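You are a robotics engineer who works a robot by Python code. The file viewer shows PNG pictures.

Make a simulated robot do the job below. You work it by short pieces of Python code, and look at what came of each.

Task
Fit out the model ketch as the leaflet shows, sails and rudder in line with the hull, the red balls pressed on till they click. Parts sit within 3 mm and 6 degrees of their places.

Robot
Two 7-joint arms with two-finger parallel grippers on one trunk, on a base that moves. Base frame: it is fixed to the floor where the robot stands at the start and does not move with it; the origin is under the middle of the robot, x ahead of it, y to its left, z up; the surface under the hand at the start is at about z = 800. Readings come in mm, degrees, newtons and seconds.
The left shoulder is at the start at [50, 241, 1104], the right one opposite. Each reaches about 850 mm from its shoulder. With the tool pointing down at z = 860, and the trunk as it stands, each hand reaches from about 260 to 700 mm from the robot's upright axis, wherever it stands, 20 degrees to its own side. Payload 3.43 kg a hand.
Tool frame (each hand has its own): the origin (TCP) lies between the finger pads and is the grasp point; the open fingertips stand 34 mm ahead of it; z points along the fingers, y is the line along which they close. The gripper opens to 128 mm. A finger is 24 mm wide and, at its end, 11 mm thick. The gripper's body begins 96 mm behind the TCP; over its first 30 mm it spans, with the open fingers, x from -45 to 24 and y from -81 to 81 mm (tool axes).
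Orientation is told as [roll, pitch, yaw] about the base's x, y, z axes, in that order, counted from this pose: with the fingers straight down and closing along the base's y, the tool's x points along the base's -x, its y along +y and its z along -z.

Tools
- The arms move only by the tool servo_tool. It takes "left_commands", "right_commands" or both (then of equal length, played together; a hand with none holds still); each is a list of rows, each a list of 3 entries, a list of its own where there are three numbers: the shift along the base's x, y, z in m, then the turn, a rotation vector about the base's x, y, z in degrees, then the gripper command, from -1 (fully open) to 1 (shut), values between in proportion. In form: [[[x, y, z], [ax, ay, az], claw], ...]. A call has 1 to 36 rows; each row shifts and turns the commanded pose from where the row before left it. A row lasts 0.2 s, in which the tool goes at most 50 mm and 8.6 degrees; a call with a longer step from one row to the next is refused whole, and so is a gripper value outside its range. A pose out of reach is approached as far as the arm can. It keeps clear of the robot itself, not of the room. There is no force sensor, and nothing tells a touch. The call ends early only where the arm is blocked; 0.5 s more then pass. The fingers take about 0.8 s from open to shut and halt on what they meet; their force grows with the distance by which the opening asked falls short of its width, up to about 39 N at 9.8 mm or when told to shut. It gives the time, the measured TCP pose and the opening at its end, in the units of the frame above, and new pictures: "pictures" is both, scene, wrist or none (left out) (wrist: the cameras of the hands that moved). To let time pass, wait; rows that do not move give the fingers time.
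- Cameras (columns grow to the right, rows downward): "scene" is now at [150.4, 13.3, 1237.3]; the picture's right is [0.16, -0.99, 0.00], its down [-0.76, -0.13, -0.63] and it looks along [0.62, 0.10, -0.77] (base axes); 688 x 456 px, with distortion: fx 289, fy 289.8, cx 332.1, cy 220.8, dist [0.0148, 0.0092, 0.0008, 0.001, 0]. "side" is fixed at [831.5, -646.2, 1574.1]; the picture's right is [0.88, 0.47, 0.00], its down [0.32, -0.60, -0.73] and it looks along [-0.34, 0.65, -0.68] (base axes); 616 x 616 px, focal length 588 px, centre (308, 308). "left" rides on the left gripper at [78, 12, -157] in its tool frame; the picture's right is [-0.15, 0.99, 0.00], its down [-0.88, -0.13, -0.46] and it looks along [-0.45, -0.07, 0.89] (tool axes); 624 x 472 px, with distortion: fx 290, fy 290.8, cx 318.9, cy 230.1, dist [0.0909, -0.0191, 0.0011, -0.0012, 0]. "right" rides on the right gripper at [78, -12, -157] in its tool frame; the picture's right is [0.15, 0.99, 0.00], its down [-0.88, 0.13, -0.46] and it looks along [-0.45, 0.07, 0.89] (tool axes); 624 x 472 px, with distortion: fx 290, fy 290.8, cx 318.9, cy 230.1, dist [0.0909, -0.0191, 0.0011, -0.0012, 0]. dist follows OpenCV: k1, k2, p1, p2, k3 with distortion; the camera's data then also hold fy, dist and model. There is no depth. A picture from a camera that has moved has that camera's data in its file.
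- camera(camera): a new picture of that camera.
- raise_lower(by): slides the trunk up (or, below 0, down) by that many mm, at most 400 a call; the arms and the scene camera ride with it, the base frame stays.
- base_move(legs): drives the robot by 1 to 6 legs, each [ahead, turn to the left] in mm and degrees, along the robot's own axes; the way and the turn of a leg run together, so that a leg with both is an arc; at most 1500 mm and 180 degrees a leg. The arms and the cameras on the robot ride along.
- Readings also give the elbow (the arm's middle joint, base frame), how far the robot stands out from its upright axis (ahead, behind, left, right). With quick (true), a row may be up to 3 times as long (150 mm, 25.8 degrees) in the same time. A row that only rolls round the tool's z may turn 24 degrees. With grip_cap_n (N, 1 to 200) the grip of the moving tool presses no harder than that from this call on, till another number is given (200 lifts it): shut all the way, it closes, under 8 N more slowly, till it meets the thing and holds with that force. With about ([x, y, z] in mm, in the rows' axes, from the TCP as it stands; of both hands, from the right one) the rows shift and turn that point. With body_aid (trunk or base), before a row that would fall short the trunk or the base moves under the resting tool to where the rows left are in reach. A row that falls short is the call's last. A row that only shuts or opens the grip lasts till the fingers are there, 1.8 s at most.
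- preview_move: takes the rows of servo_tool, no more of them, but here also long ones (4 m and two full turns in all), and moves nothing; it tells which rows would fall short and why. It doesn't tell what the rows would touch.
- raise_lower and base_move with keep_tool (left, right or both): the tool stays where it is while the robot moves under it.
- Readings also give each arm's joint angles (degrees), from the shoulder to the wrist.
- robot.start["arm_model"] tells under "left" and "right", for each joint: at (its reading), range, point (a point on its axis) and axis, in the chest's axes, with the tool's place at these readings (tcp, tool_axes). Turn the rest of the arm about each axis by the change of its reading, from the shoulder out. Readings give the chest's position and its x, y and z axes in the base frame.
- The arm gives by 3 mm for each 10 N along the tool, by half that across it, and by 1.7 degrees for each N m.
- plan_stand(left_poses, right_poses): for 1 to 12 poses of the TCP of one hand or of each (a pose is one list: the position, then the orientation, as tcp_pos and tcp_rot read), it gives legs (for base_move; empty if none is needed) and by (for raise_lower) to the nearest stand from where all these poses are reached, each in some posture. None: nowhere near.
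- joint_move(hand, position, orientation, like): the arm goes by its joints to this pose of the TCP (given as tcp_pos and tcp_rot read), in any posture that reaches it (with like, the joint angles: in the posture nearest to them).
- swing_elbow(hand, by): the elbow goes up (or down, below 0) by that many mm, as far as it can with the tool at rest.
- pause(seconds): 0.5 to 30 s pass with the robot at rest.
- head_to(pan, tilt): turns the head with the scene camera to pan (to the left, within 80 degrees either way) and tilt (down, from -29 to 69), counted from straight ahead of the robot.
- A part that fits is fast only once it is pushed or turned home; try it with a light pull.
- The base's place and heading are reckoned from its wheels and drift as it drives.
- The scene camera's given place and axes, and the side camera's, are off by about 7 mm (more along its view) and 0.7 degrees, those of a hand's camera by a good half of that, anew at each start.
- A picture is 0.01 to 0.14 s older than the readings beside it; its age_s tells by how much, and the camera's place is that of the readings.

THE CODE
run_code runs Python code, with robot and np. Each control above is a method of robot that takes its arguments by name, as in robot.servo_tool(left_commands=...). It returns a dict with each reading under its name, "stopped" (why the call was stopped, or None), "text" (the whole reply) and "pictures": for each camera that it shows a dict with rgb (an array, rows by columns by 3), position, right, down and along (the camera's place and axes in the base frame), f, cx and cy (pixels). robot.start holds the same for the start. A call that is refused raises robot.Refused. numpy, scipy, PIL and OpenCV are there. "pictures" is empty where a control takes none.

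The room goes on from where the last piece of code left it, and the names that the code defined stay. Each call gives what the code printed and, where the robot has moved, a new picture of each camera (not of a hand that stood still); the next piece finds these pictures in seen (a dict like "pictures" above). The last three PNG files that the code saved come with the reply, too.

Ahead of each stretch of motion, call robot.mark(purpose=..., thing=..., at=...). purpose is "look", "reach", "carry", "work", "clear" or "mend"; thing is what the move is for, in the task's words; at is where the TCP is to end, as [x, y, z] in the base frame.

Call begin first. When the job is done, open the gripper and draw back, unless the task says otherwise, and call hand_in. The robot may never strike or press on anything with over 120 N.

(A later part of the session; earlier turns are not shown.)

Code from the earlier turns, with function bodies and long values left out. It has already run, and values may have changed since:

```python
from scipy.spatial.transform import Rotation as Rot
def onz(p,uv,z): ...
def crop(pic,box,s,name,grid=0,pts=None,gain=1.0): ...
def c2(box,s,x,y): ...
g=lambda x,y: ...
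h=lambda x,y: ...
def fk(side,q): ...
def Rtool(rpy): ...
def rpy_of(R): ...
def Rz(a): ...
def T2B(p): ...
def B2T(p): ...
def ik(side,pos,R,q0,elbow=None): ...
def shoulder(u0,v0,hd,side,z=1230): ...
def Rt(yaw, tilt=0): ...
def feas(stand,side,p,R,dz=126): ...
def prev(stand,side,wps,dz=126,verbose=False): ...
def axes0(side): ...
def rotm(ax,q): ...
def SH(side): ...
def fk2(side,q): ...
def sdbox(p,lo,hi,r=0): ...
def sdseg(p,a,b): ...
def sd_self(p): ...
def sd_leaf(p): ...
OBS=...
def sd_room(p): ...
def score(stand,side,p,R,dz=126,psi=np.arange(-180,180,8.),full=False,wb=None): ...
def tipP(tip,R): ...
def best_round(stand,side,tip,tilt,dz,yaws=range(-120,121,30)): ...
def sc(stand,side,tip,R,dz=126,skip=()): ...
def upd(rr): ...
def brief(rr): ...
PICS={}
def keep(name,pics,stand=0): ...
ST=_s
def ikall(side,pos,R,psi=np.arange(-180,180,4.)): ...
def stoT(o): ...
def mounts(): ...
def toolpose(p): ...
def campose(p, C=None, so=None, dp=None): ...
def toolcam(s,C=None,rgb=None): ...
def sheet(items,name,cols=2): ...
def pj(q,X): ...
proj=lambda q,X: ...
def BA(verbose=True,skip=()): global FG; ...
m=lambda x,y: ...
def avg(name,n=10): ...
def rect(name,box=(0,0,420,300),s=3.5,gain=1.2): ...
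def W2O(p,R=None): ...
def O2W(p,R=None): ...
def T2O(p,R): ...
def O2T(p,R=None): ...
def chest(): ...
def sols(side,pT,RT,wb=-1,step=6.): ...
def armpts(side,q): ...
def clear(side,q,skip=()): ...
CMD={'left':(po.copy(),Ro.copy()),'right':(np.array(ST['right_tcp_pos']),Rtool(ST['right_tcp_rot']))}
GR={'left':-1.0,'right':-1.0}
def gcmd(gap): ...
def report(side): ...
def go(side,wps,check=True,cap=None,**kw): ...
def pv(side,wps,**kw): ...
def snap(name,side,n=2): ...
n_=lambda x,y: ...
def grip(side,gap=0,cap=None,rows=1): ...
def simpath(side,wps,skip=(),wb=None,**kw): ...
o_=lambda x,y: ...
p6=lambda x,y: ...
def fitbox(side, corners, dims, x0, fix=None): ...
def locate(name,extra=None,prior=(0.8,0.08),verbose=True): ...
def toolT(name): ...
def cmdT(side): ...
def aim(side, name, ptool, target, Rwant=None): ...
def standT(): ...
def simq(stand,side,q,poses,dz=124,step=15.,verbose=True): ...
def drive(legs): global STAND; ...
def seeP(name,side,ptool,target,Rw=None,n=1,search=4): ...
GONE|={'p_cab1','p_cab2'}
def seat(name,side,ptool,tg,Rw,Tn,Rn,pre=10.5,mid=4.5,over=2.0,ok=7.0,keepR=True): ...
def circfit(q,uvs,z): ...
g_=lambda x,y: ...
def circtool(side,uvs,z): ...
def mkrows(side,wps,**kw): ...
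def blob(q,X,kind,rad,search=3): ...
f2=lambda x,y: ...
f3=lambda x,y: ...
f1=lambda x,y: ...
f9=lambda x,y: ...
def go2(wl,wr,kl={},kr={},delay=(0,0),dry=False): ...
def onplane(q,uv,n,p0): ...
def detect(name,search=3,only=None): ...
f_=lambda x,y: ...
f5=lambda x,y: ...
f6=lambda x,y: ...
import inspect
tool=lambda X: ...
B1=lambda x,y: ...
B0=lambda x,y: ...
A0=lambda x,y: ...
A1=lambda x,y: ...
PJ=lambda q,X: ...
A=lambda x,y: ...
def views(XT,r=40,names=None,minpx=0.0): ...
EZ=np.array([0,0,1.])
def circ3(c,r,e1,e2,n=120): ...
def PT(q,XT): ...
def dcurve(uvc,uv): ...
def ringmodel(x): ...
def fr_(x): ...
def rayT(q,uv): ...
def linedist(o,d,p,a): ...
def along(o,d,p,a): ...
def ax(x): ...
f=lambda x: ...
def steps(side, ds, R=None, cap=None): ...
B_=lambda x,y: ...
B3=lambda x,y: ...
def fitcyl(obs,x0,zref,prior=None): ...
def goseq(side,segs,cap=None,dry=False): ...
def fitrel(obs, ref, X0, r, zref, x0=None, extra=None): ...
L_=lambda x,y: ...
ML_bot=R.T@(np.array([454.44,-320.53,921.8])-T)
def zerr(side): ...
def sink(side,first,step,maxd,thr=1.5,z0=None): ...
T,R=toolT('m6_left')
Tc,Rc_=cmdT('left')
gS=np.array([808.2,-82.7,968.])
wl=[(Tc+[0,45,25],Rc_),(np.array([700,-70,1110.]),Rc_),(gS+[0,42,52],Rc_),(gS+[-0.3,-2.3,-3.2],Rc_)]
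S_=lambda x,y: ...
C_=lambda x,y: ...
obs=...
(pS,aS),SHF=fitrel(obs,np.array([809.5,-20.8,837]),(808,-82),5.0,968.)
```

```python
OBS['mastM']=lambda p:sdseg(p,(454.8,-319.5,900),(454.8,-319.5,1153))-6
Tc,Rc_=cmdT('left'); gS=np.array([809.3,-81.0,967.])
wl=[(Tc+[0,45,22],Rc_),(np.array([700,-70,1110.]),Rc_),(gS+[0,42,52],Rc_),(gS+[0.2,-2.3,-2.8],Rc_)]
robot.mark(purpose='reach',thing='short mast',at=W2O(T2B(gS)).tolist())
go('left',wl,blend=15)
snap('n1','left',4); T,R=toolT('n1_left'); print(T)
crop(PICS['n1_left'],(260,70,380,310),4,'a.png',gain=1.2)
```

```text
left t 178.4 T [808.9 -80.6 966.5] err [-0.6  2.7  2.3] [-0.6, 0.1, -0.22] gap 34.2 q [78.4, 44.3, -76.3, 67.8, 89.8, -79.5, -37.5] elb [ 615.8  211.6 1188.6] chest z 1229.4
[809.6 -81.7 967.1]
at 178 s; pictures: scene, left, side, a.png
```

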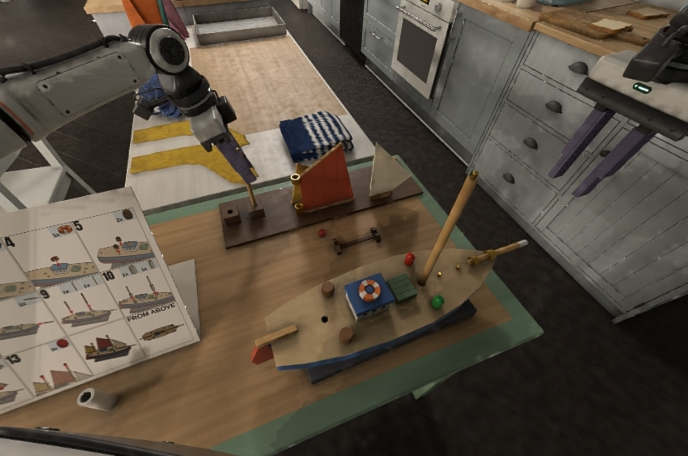

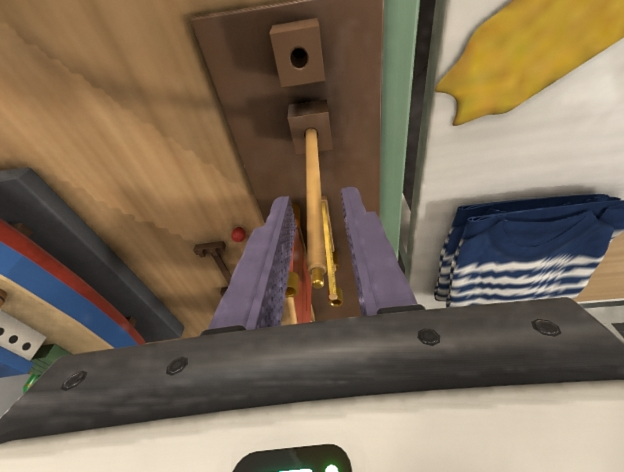

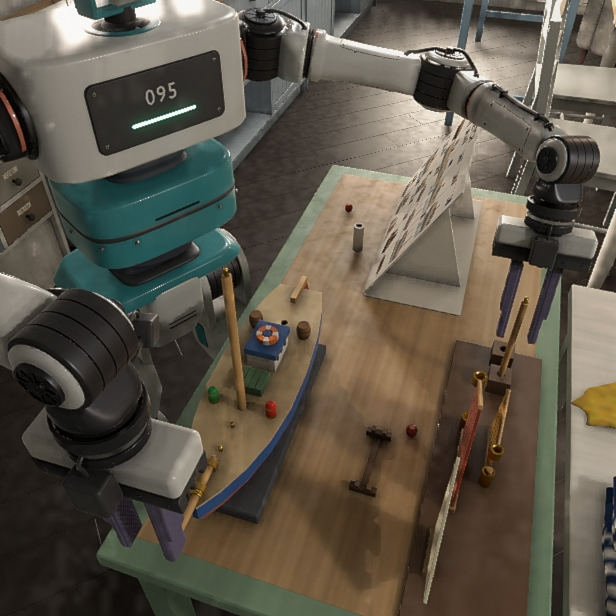

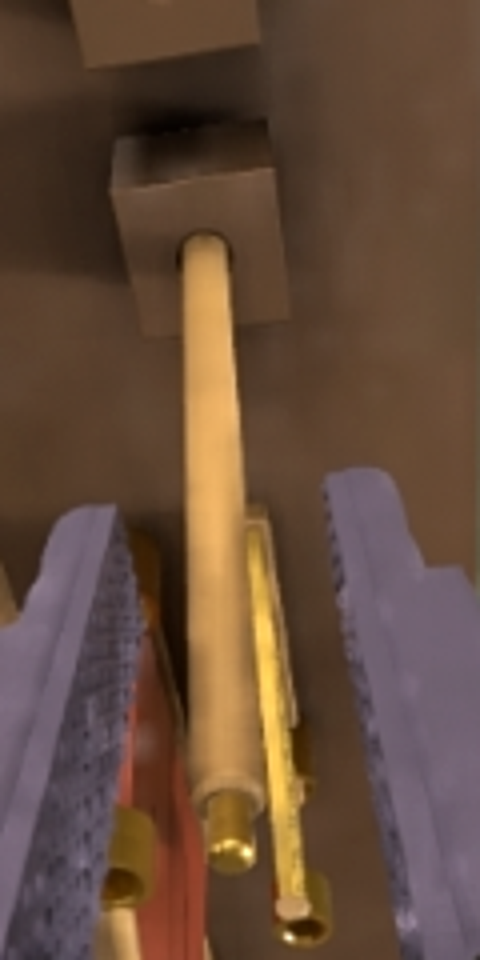

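```python
L_=lambda x,y:c2((260,70),4,x,y); q=campose(PICS['n1_left'])
tp_=B2T(onz(q,L_(227,802),996)); bt_=B2T(onz(q,L_(206,256),837)); print(tp_,bt_,R.T@(tp_-T),R.T@(bt_-T))
mid=tp_+(bt_-tp_)*(996-965)/159; dy=(R.T@(mid-T))[1]; print(dy)
GR['left']=1.0; steps('left',[R[:,1]*dy*0.8],cap=25)
snap('n2','left',4); T,R=toolT('n2_left'); print(T)
crop(PICS['n2_left'],(260,70,380,310),4,'a.png',gain=1.2)
```

```text
[807.8 -83.5 996. ] [808.8 -81.5 837. ] [ -9.6  -1.7 -27.3] [ 35.2  -0.6 125.2]
-1.5221761410116648
left t 179.6 T [807.3 -81.  966.3] err [-1.   2.3  2.1] [-0.7, 0.1, -0.22] gap 10.1 q [78.3, 44.6, -76.3, 68.5, 89.7, -79.4, -37.1] elb [ 615.1  213.8 1184.5] chest z 1229.4
[808.3 -81.2 966.7]
at 180 s; pictures: scene, left, side, a.png
```

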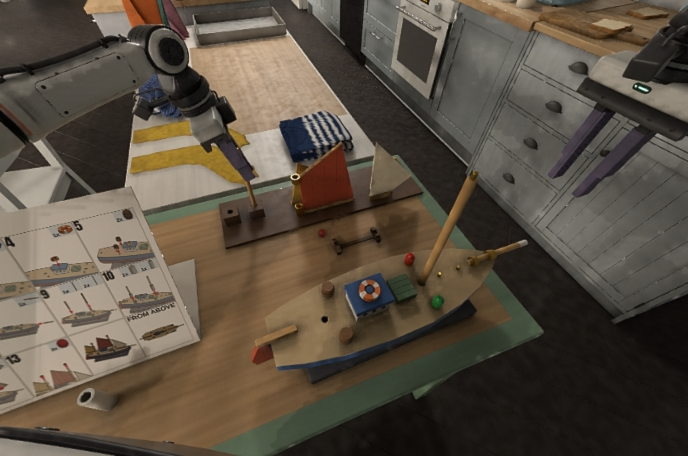

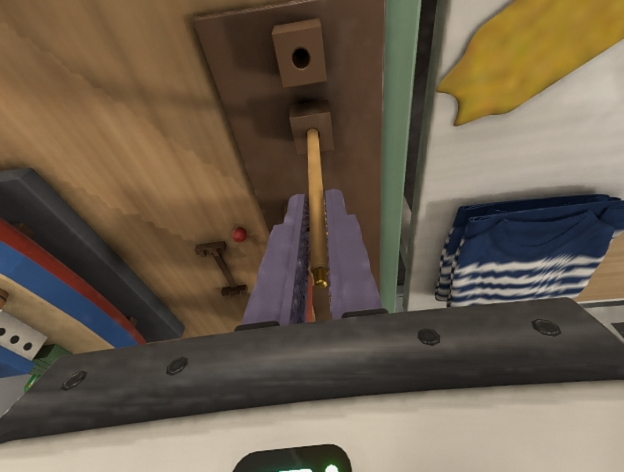

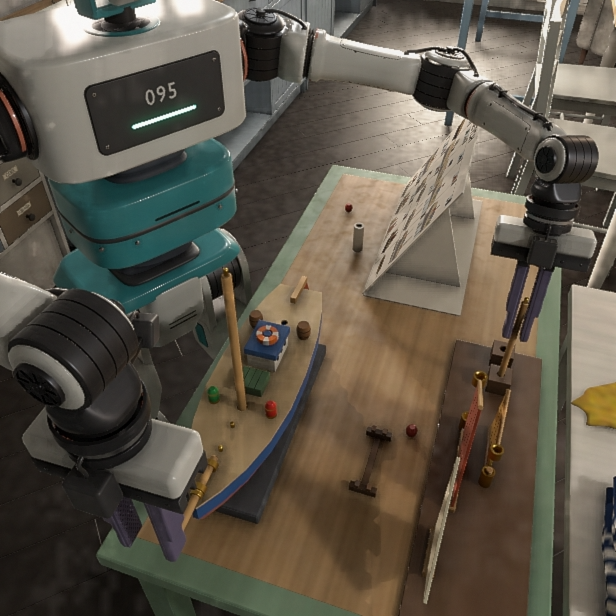

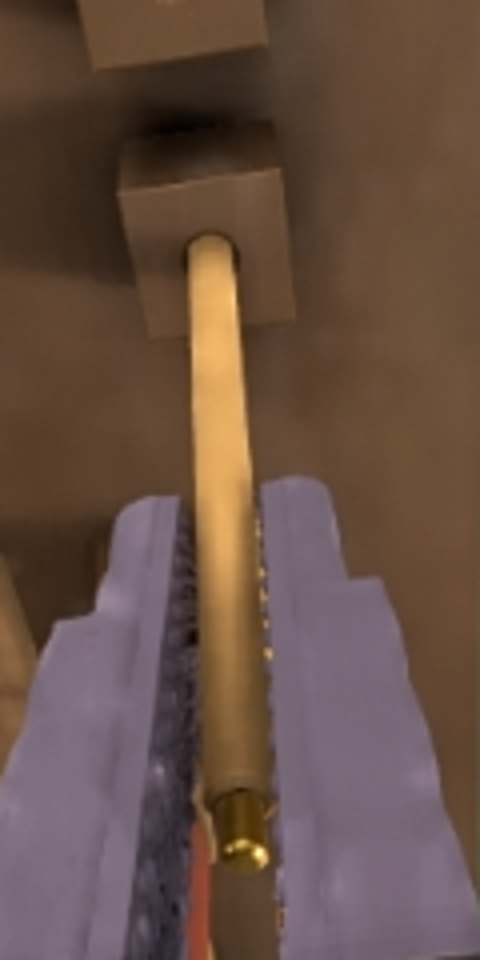

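```python
rr=robot.camera(camera='left'); print({k:v for k,v in rr.items() if 'gap' in k}, rr['text'][:300])
snap('n2','left',4); crop(PICS['n2_left'],(260,70,380,310),4,'a.png',gain=1.2)
```

```text
{} taken
at 180 s; pictures: a.png
```

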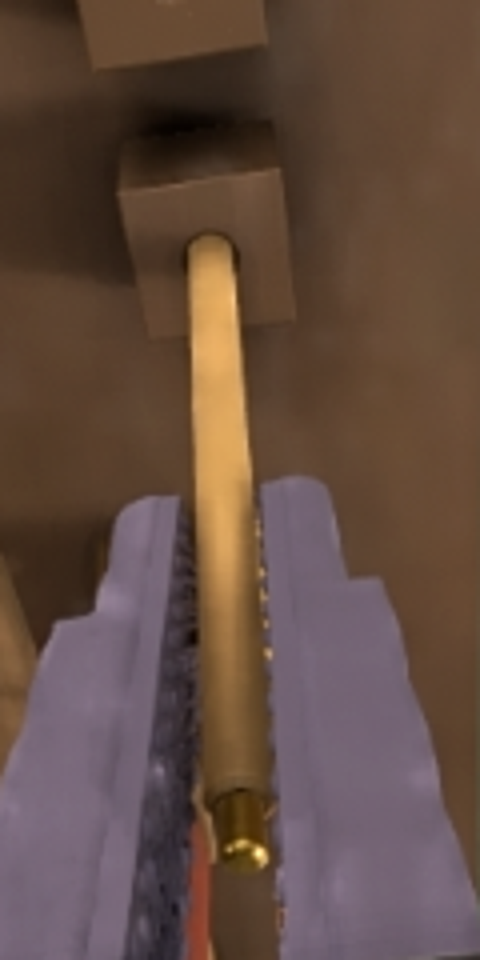

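```python
grip('left',0,cap=25)
snap('n2','left',4); crop(PICS['n2_left'],(260,70,380,310),4,'a.png',gain=1.2)
```

```text
left t 180.0 T [807.4 -81.  966.3] err [-0.9  2.3  2.1] [-0.7, 0.1, -0.22] gap 9.1 q [78.3, 44.6, -76.3, 68.5, 89.7, -79.4, -37.1] elb [ 615.1  213.8 1184.5] chest z 1229.4
at 180 s; pictures: scene, side, a.png
```

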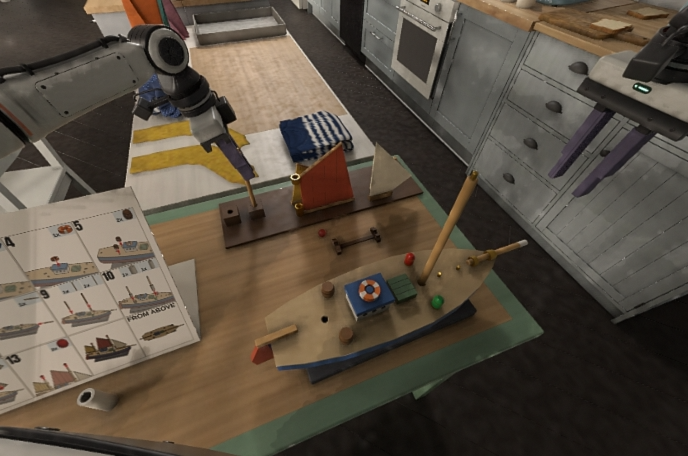

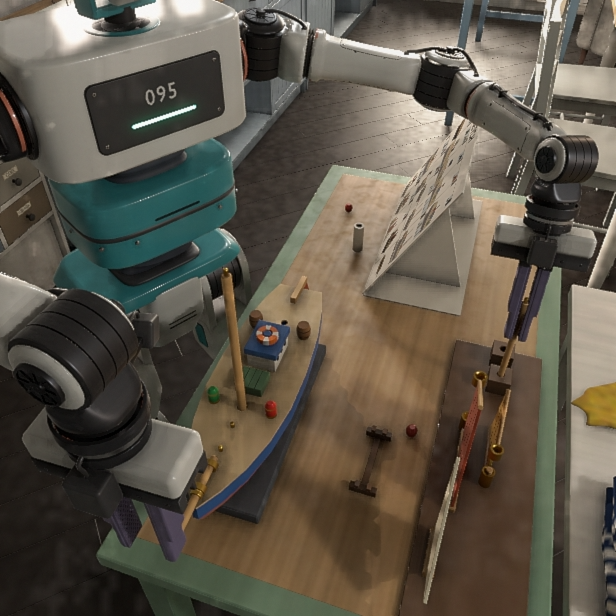

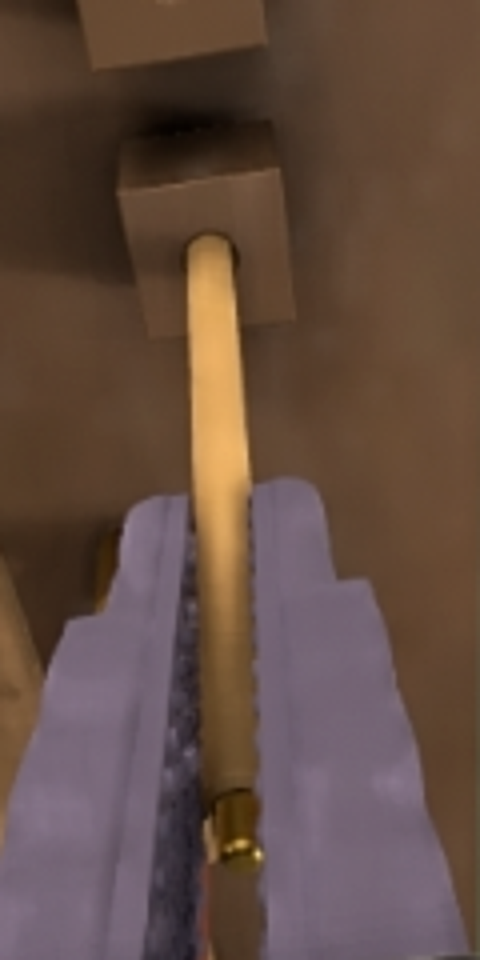

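```python
OBS.pop('mastS',None)
Tc,Rc_=cmdT('left'); T,R=toolT('n2_left')
MS_bot=R.T@(np.array([808.9,-81.3,808.3])-T); MS_top=R.T@(np.array([807.9,-83.2,996])-T); print(MS_bot,MS_top)
hZ=np.array([454.0,-139.55,904.9])
Rn=Rot.align_vectors([EZ],[R@(MS_top-MS_bot)])[0].as_matrix()@Rc_; Ra=Rn@Rc_.T@R
Tm=hZ+[0,0,13]-Ra@MS_bot-np.array([-0.2,2.6,2.8]); print(Tm)
wl=[(Tc+[0,0,66],Rc_),(np.array([730,-85,1078.]),Rn),(np.array([600,-110,1120.]),Rn),(Tm+[8,3,36],Rn),(Tm,Rn)]
simpath('left',wl,blend=15)
robot.mark(purpose='carry',thing='short mast',at=W2O(T2B(Tm+[0,3,-40])).tolist())
goseq('left',[([(Tc+[0,0,42],Rc_)],dict(v=9,blend=0)),(wl,dict(v=36,blend=15))])
snap('n3','left',5); snap('n3','side',8); snap('n3','scene',8)
T,R=toolT('n3_left'); bot=T+R@MS_bot; print(bot)
crop(PICS['n3_left'],(260,70,380,220),7,'a.png',gain=1.2,pts=PT(campose(PICS['n3_left']),[hZ,bot]))
crop(PICS['n3_side'],(245,275,325,345),12,'b.png',gain=1.2,pts=PT(campose(PICS['n3_side']),[hZ,bot]))
crop(PICS['n3_scene'],(290,275,360,345),12,'c.png',gain=1.2,pts=PT(campose(PICS['n3_scene']),[hZ,bot]))
```

```text
[ 42.7   0.6 152.5] [ -9.8  -0.5 -27.7]
[ 454.5 -140.5 1073.4]
[808.3 -83.3 984.8] [ 80.9  44.3 -77.1  68.6  90.4 -81.5 -36.1] leaf 89
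[ 776.9  -84.  1049.4] [ 86.8  47.6 -76.   78.   92.9 -87.6 -28.7] leaf 123
[ 704.4  -89.9 1086.3] [ 90.1  51.7 -74.9  95.2  95.8 -90.1 -14.7] leaf 138
[ 627.4 -104.7 1111.1] [ 92.6  51.  -72.7 108.8  98.2 -92.1   0.4] leaf 146
[ 548.2 -120.3 1116. ] [ 94.1  46.7 -71.6 120.4  99.4 -91.8  16.6] leaf 151
[ 468.9 -136.2 1108.5] [ 95.5  38.  -72.  129.4  98.7 -90.4  34.1] leaf 157
[ 455.2 -140.2 1076.6] [ 91.7  36.4 -74.7 132.3  92.8 -88.6  37.6] leaf 140
[ 454.5 -140.5 1073.4] [ 91.3  36.3 -75.  132.5  92.2 -88.4  37.8] leaf 138
left t 184.1 T [ 452.9 -139.6 1075.3] err [-1.5  0.9  1.9] [-0.32, 0.18, -0.13] gap 9.0 q [90.5, 36.6, -74.5, 133.0, 91.7, -88.3, 37.7] elb [ 624.6  168.4 1242.6] chest z 1232.4
[ 453.1 -139.6  917.2]
at 184 s; pictures: scene, left, side, a.png, b.png, c.png
```

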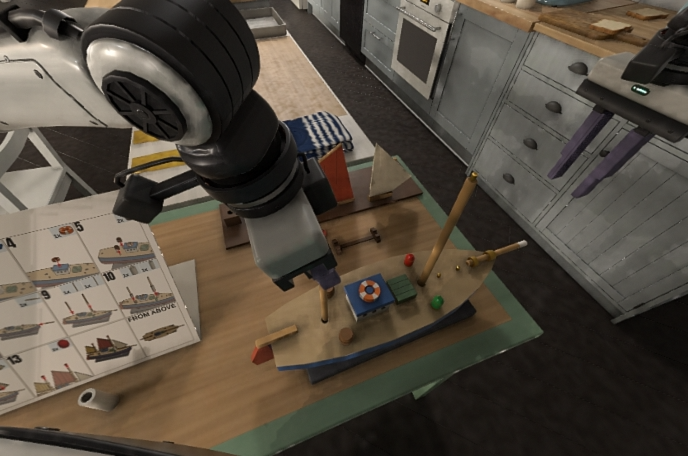

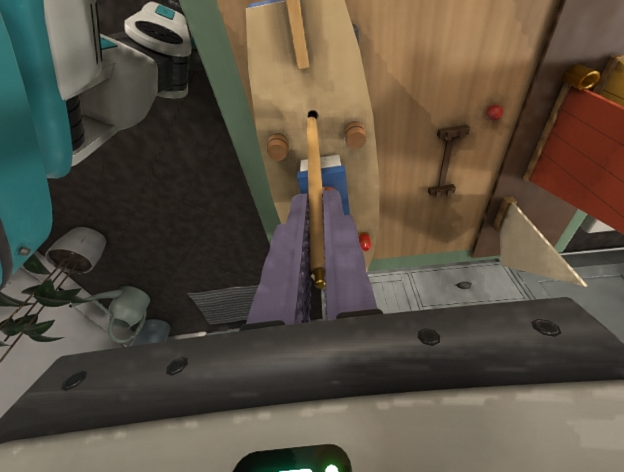

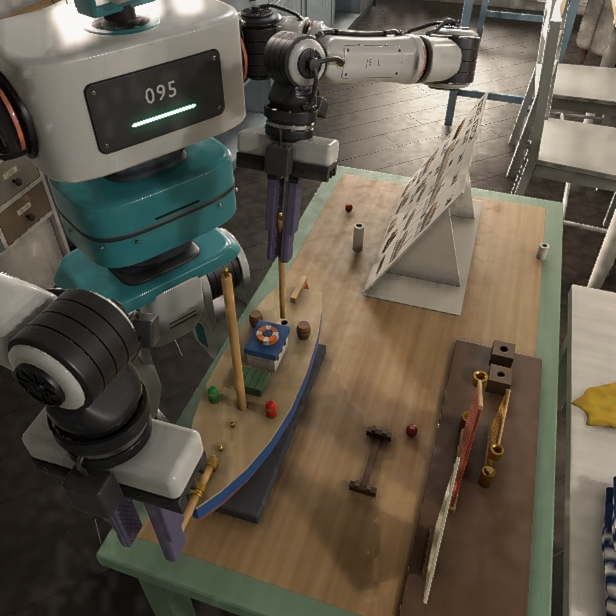

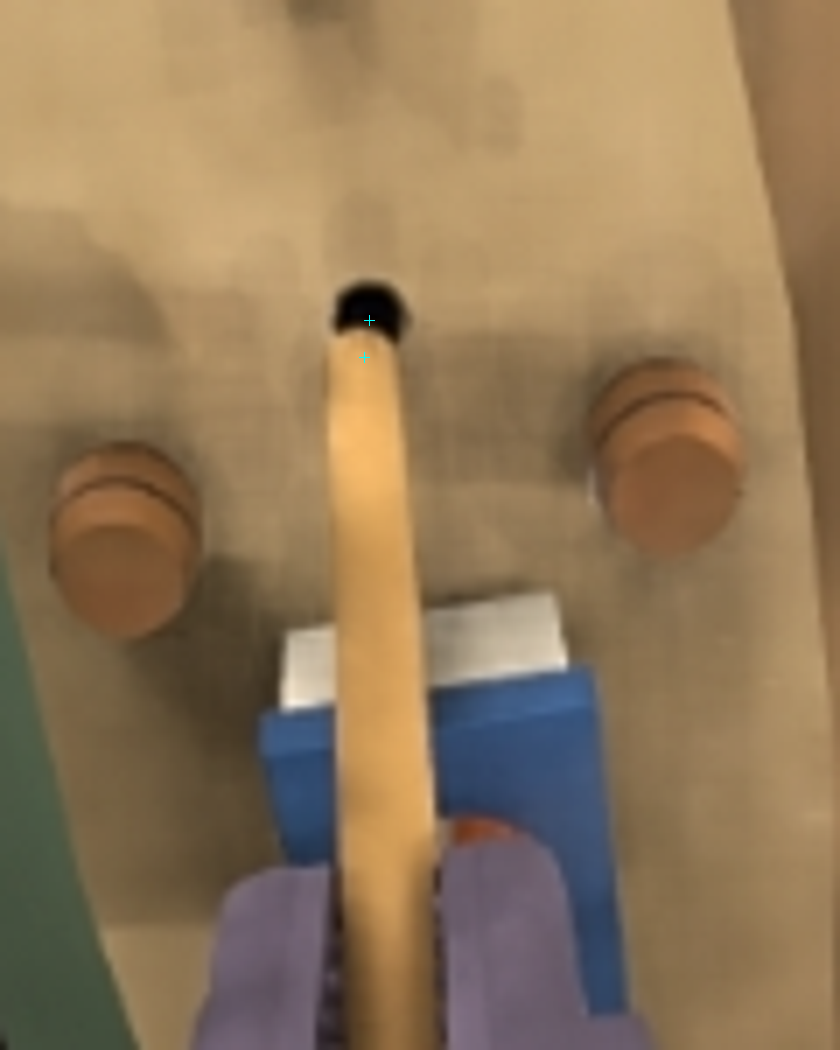

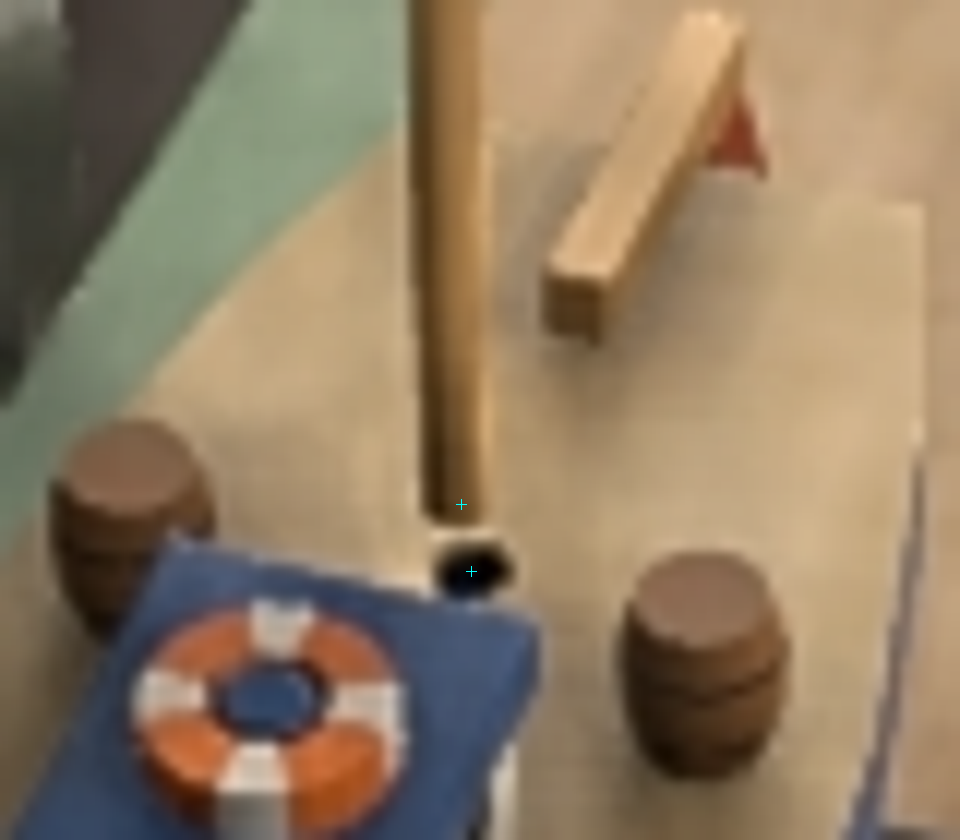

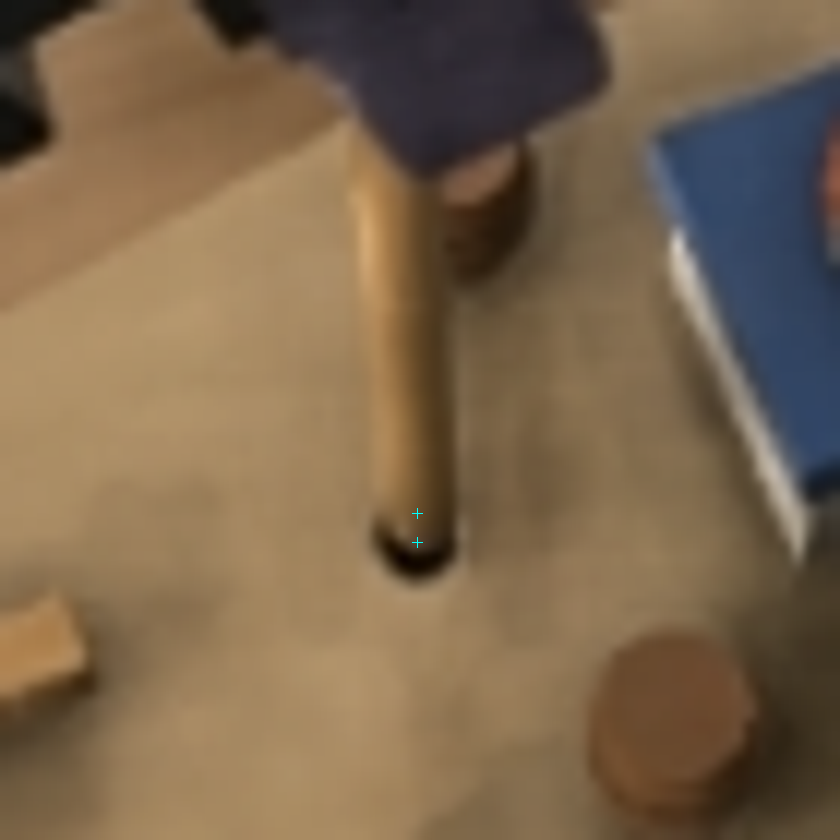

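```python
L_=lambda x,y:c2((260,70),7,x,y); S_=lambda x,y:c2((245,275),12,x,y); C_=lambda x,y:c2((290,275),12,x,y)
obs={'n3_left':(L_(370,317),[L_(*p) for p in [(329,400),(402,400),(333,550),(415,550),(337,760),(432,760)]]),
'n3_side':(S_(473,570),[S_(*p) for p in [(409,30),(486,30),(416,300),(491,300),(422,480),(493,480)]]),
'n3_scene':(C_(416,539),[C_(*p) for p in [(356,200),(446,200),(367,350),(451,350),(376,480),(455,480)]])}
(pS,aS),SHF=fitrel(obs,hZ,bot,5.0,915.,extra=T+R@MS_top)
for n,uv in [('n3_left',L_(364,354)),('n3_side',S_(458,503)),('n3_scene',C_(417,517))]:
    q,sh=SHF[n]; o,d=rayT(q,np.array(uv)+sh); print(n,pS+aS*along(o,d,pS,aS))
d=hZ-pS; d[2]=0; print(d); d=np.clip(d,-1.5,1.5)*0.85
steps('left',[d+[0,0,-3.5],np.array([0,0,-3.5]),np.array([0,0,-2.]),np.array([0,0,-1.])])
snap('n4','left',5); snap('n4','side',8); snap('n4','scene',8)
T,R=toolT('n4_left'); bot=T+R@MS_bot; print(bot)
sheet([crop(PICS['n4_left'],(290,95,340,145),12,None,gain=1.2),crop(PICS['n4_side'],(260,285,310,335),12,None,gain=1.2),crop(PICS['n4_scene'],(300,285,350,335),12,None,gain=1.2)],'a.png',3)
```

```text
axis [452.7255, -139.6404, 0.0055, -0.0052] tilt deg [ 0.3 -0.3] [-0.1, -0.0, -0.1, 0.0, 0.1, -0.0, -0.4, 0.2, -0.0, -0.1, 0.1, -0.4, 0.0, 0.0, 0.0, 0.0, 0.1, 0.0, 0.2, 0.1]
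n3_left [ 452.7 -139.7  916.9]
n3_side [ 452.7 -139.7  917.2]
n3_scene [ 452.7 -139.6  915.6]
[1.3 0.1 0. ]
left t 185.4 T [ 454.7 -138.1 1065.5] err [-0.8  2.3  2.1] [-0.42, 0.27, -0.16] gap 9.0 q [89.3, 37.0, -75.4, 133.2, 90.1, -87.7, 37.3] elb [ 622.5  170.4 1232.5] chest z 1232.4
[ 454.3 -140.   906.9]
at 185 s; pictures: scene, left, side, a.png
```

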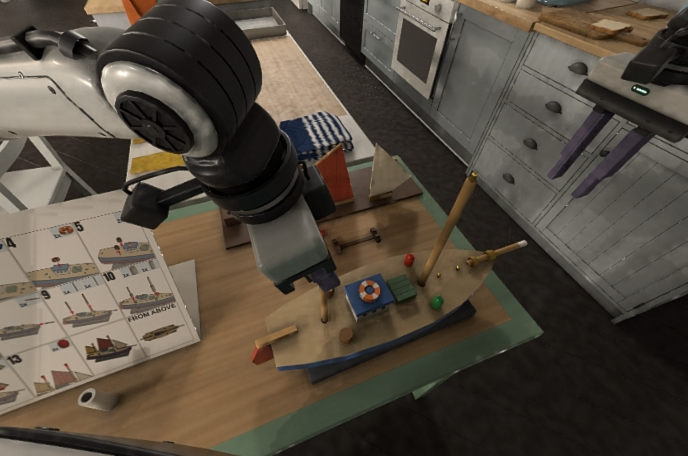

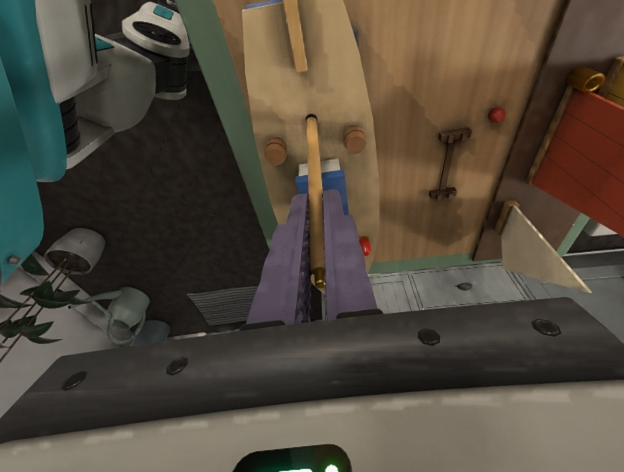

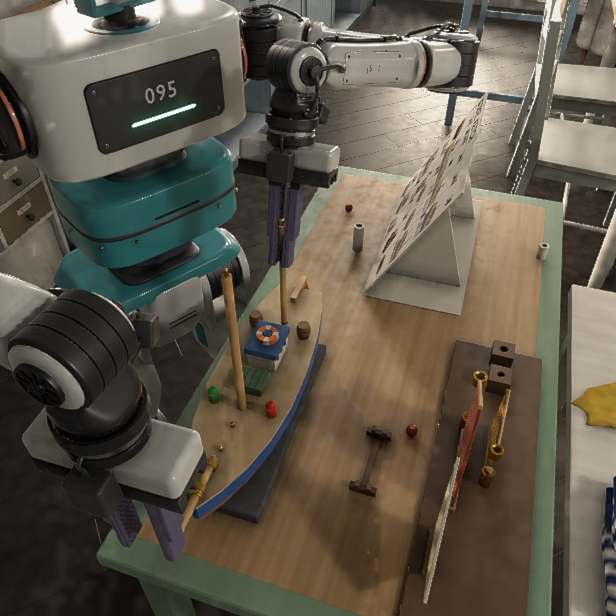

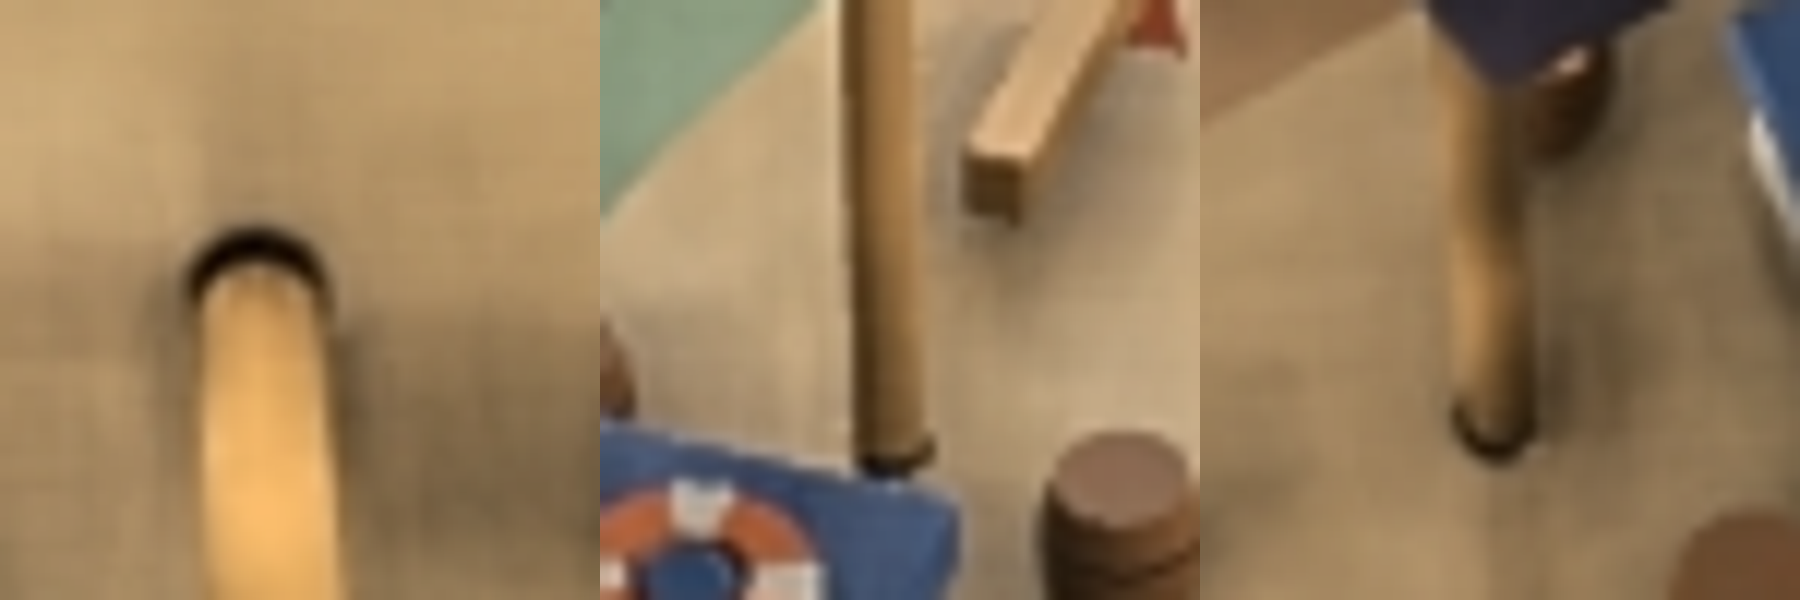

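```python
steps('left',[np.array([-0.15,0.1,-2.]),np.array([0,0,-2.5]),np.array([0,0,-3.])])
if zerr('left')<3.8:
    steps('left',[np.array([0,0,-k]) for k in (4,5,5,5,3.5,2.5)])
    if zerr('left')<4.0: sink('left',3,3,12,z0=2.3)
snap('n5','left',3); snap('n5','side',4)
T,R=toolT('n5_left'); print(T+R@MS_bot)
sheet([crop(PICS['n4_left'],(280,90,350,320),4,None,gain=1.2),crop(PICS['n5_left'],(280,90,350,320),4,None,gain=1.2),crop(PICS['n5_side'],(245,190,325,400),4.4,None,gain=1.2)],'a.png',3)
```

```text
left t 186.2 T [ 455.3 -138.3 1058.5] err [-0.1  2.   2.6] [-0.42, 0.27, -0.16] gap 9.0 q [89.3, 37.6, -77.0, 133.7, 89.1, -86.3, 37.2] elb [ 624.2  174.5 1226.8] chest z 1232.2
left t 187.6 T [ 454.4 -138.9 1036.7] err [-1.   1.4  5.8] [-0.42, 0.18, -0.13] gap 9.0 q [86.5, 37.7, -79.5, 134.3, 84.6, -84.9, 37.4] elb [ 620.4  173.9 1221.1] chest z 1232.3
[ 453.8 -140.   878.1]
at 188 s; pictures: scene, left, side, a.png
```

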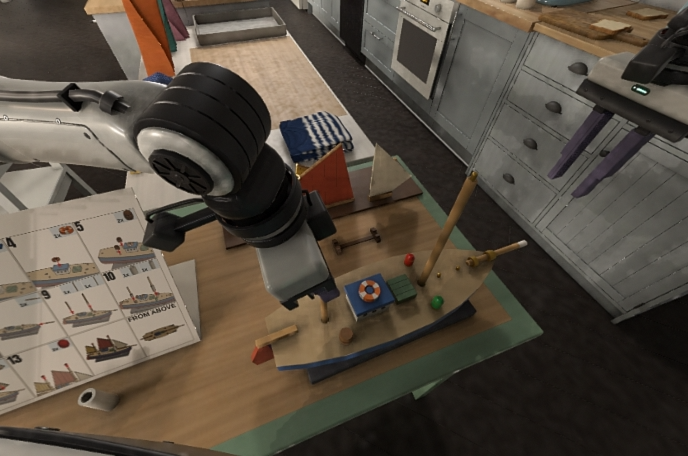

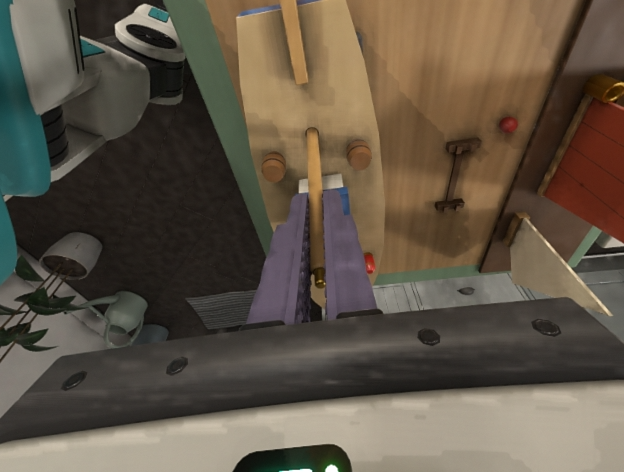

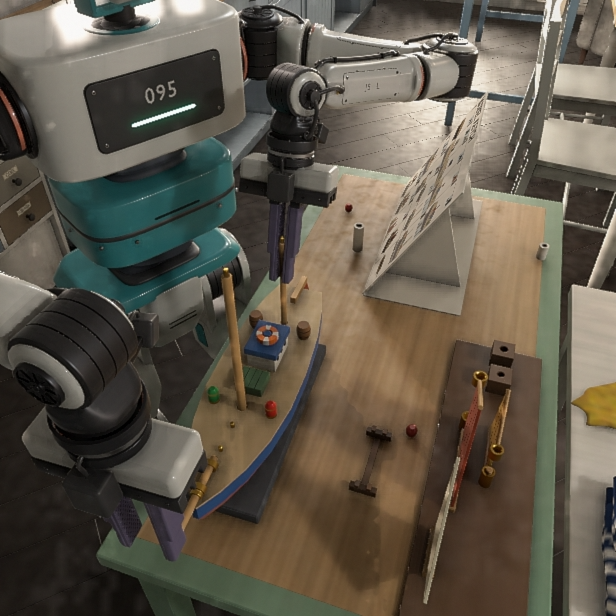

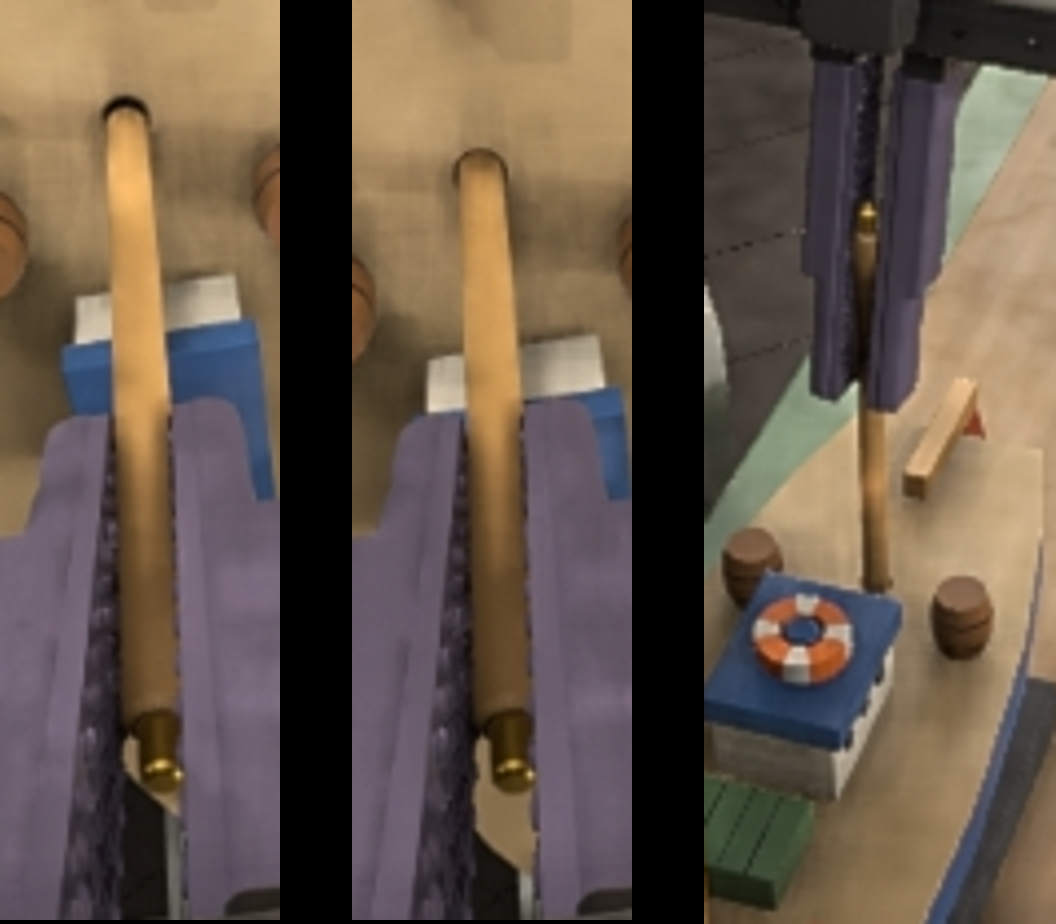

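```python
Tc,Rc_=cmdT('left')
robot.mark(purpose='clear',thing='short mast',at=W2O(T2B(Tc+[0,47,28])).tolist())
GR['left']=gcmd(44); steps('left',[np.array([0,0,2.]),np.array([0,0,1.]),np.zeros(3),np.zeros(3)])
GONE.add('h_miz'); OBS['mastZ']=lambda p:sdseg(p,(454,-139.6,900),(454,-139.6,1075))-5
snap('n6','left',4); snap('n6','side',8); snap('n6','scene',8)
sheet([crop(PICS['n5_left'],(280,90,350,320),4,None,gain=1.2),crop(PICS['n6_left'],(280,90,350,320),4,None,gain=1.2),crop(PICS['n5_side'],(260,220,310,340),7.6,None,gain=1.2),crop(PICS['n6_side'],(260,220,310,340),7.6,None,gain=1.2)],'a.png',4)
sheet([crop(PICS['n6_side'],(338,212,378,262),12,None,gain=1.2),crop(PICS['n6_side'],(525,228,565,278),12,None,gain=1.2),crop(PICS['n6_scene'],(70,375,130,425),10,None,gain=1.2)],'b.png',3)
print(views((490.9,224.6,850))[:8]); print(views((869.5,315.7,825))[:12])
```

```text
left t 188.5 T [ 454.9 -138.7 1037.4] err [-0.5  1.6  3.5] [-0.42, 0.18, -0.13] gap 43.7 q [86.7, 37.7, -79.4, 134.4, 84.8, -85.0, 37.4] elb [ 620.6  175.1 1221.4] chest z 1232.2
[(186, 'w24_left', [423.0, 267.0], [396.0, 294.0, 994.0]), (191, 'w2_left', [479.0, 231.0], [373.0, 204.0, 999.0]), (221, 'w23_left', [401.0, 232.0], [399.0, 296.0, 1038.0]), (229, 'w19_left', [546.0, 45.0], [398.0, 144.0, 1043.0]), (240, 'w1_left', [440.0, 188.0], [375.0, 203.0, 1059.0]), (491, 's0_left', [314.0, 179.0], [355.0, 278.0, 1318.0]), (565, 's0_scene', [199.0, 214.0], [154.0, -12.0, 1237.0]), (577, 'r4b_right', [559.0, 187.0], [377.0, -296.0, 1073.0])]
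[(242, 'h3_left', [155.0, 291.0], [743.0, 437.0, 991.0]), (242, 'h4_left', [155.0, 290.0], [743.0, 437.0, 991.0]), (299, 'h2_left', [196.0, 236.0], [742.0, 433.0, 1069.0]), (506, 'h1_left', [244.0, 106.0], [709.0, 419.0, 1293.0]), (513, 'w9_left', [327.0, 229.0], [589.0, -54.0, 1044.0]), (714, 'h0_left', [494.0, 127.0], [579.0, 108.0, 1443.0]), (788, 'r1_right', [298.0, 231.0], [556.0, -393.0, 968.0]), (804, 's1_left', [395.0, 284.0], [355.0, 280.0, 1441.0]), (828, 'g2b_left', [517.0, 210.0], [350.0, -269.0, 1097.0]), (831, 'g2a_left', [599.0, 200.0], [350.0, -269.0, 1104.0]), (889, 'h0_scene', [75.0, 237.0], [289.0, -93.0, 1361.0]), (889, 's0_scene', [210.0, 113.0], [154.0, -12.0, 1237.0])]
at 189 s; pictures: scene, left, side, a.png, b.png
```

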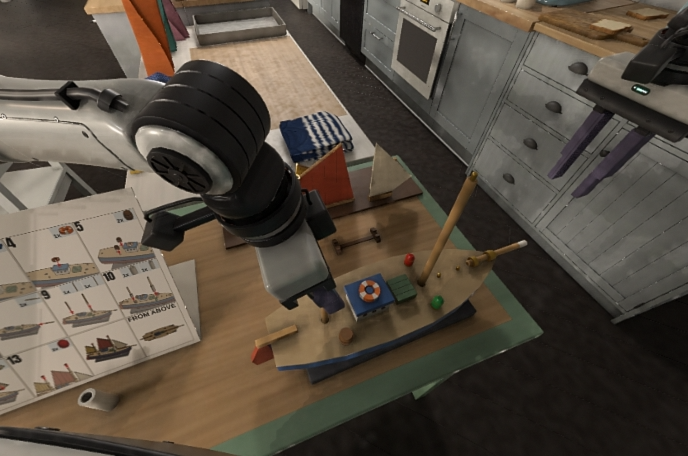

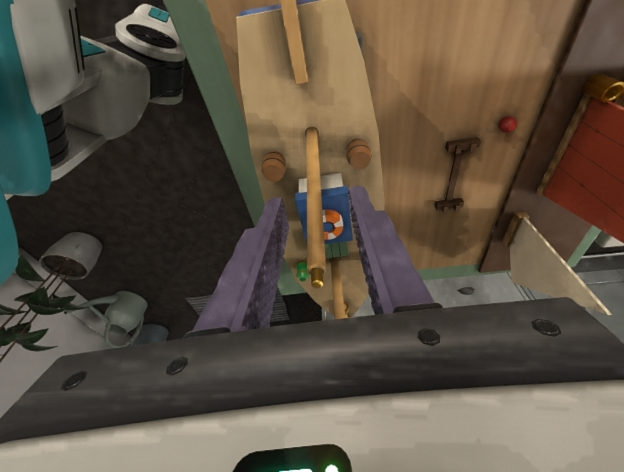

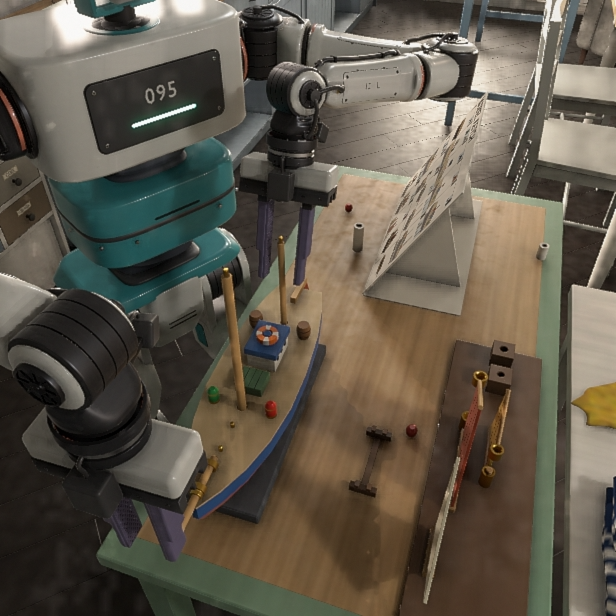

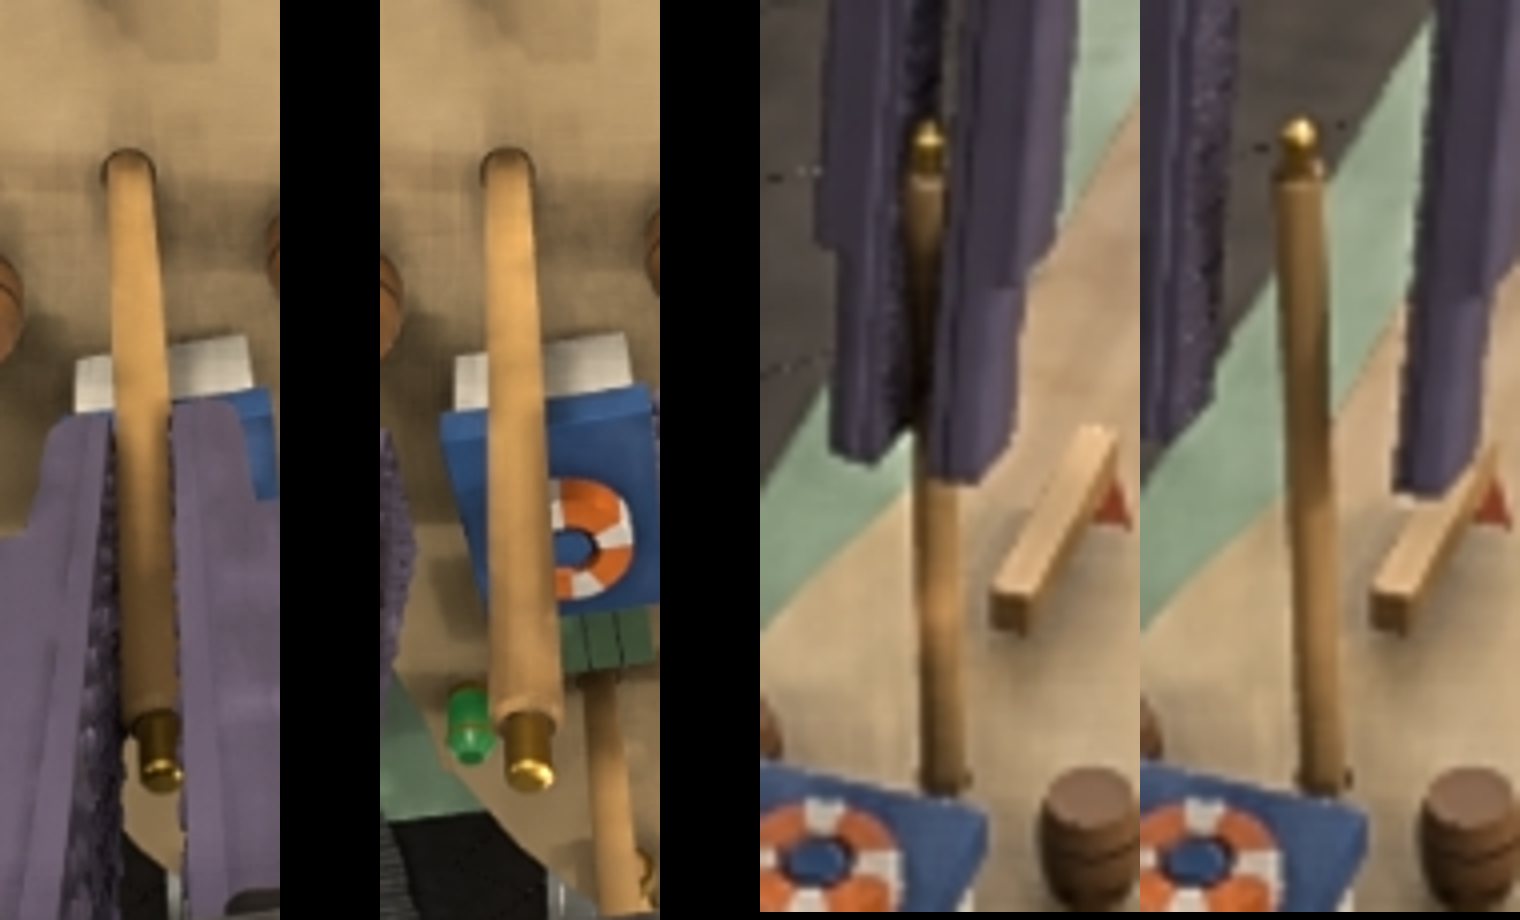

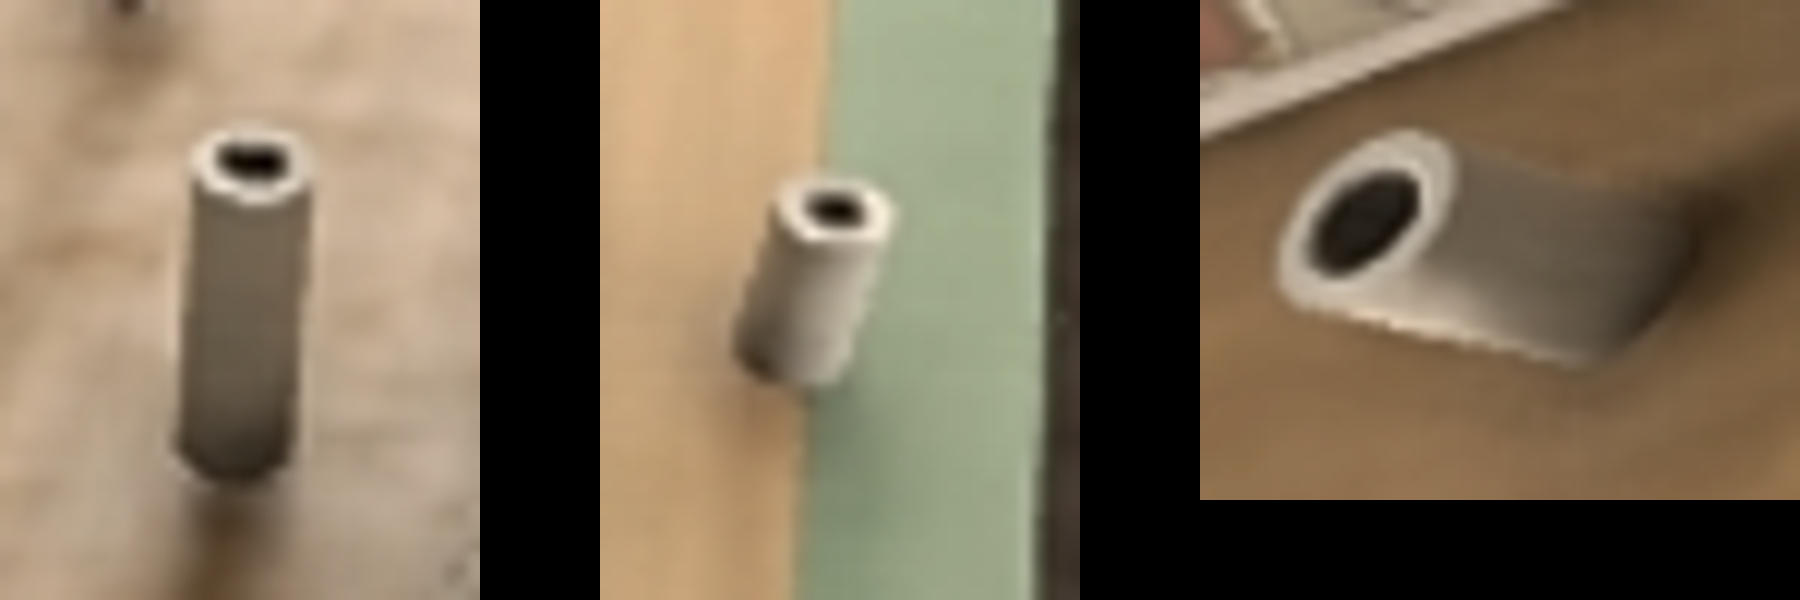

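```python
sheet([crop(PICS['w2_left'],(430,175,540,285),7,None,gain=1.1),crop(PICS['w23_left'],(360,180,470,290),7,None,gain=1.1),crop(PICS['h3_left'],(100,235,210,345),7,None,gain=1.1),crop(PICS['h2_left'],(140,180,250,290),7,None,gain=1.1)],'a.png')
```

```text
at 189 s; pictures: a.png
```

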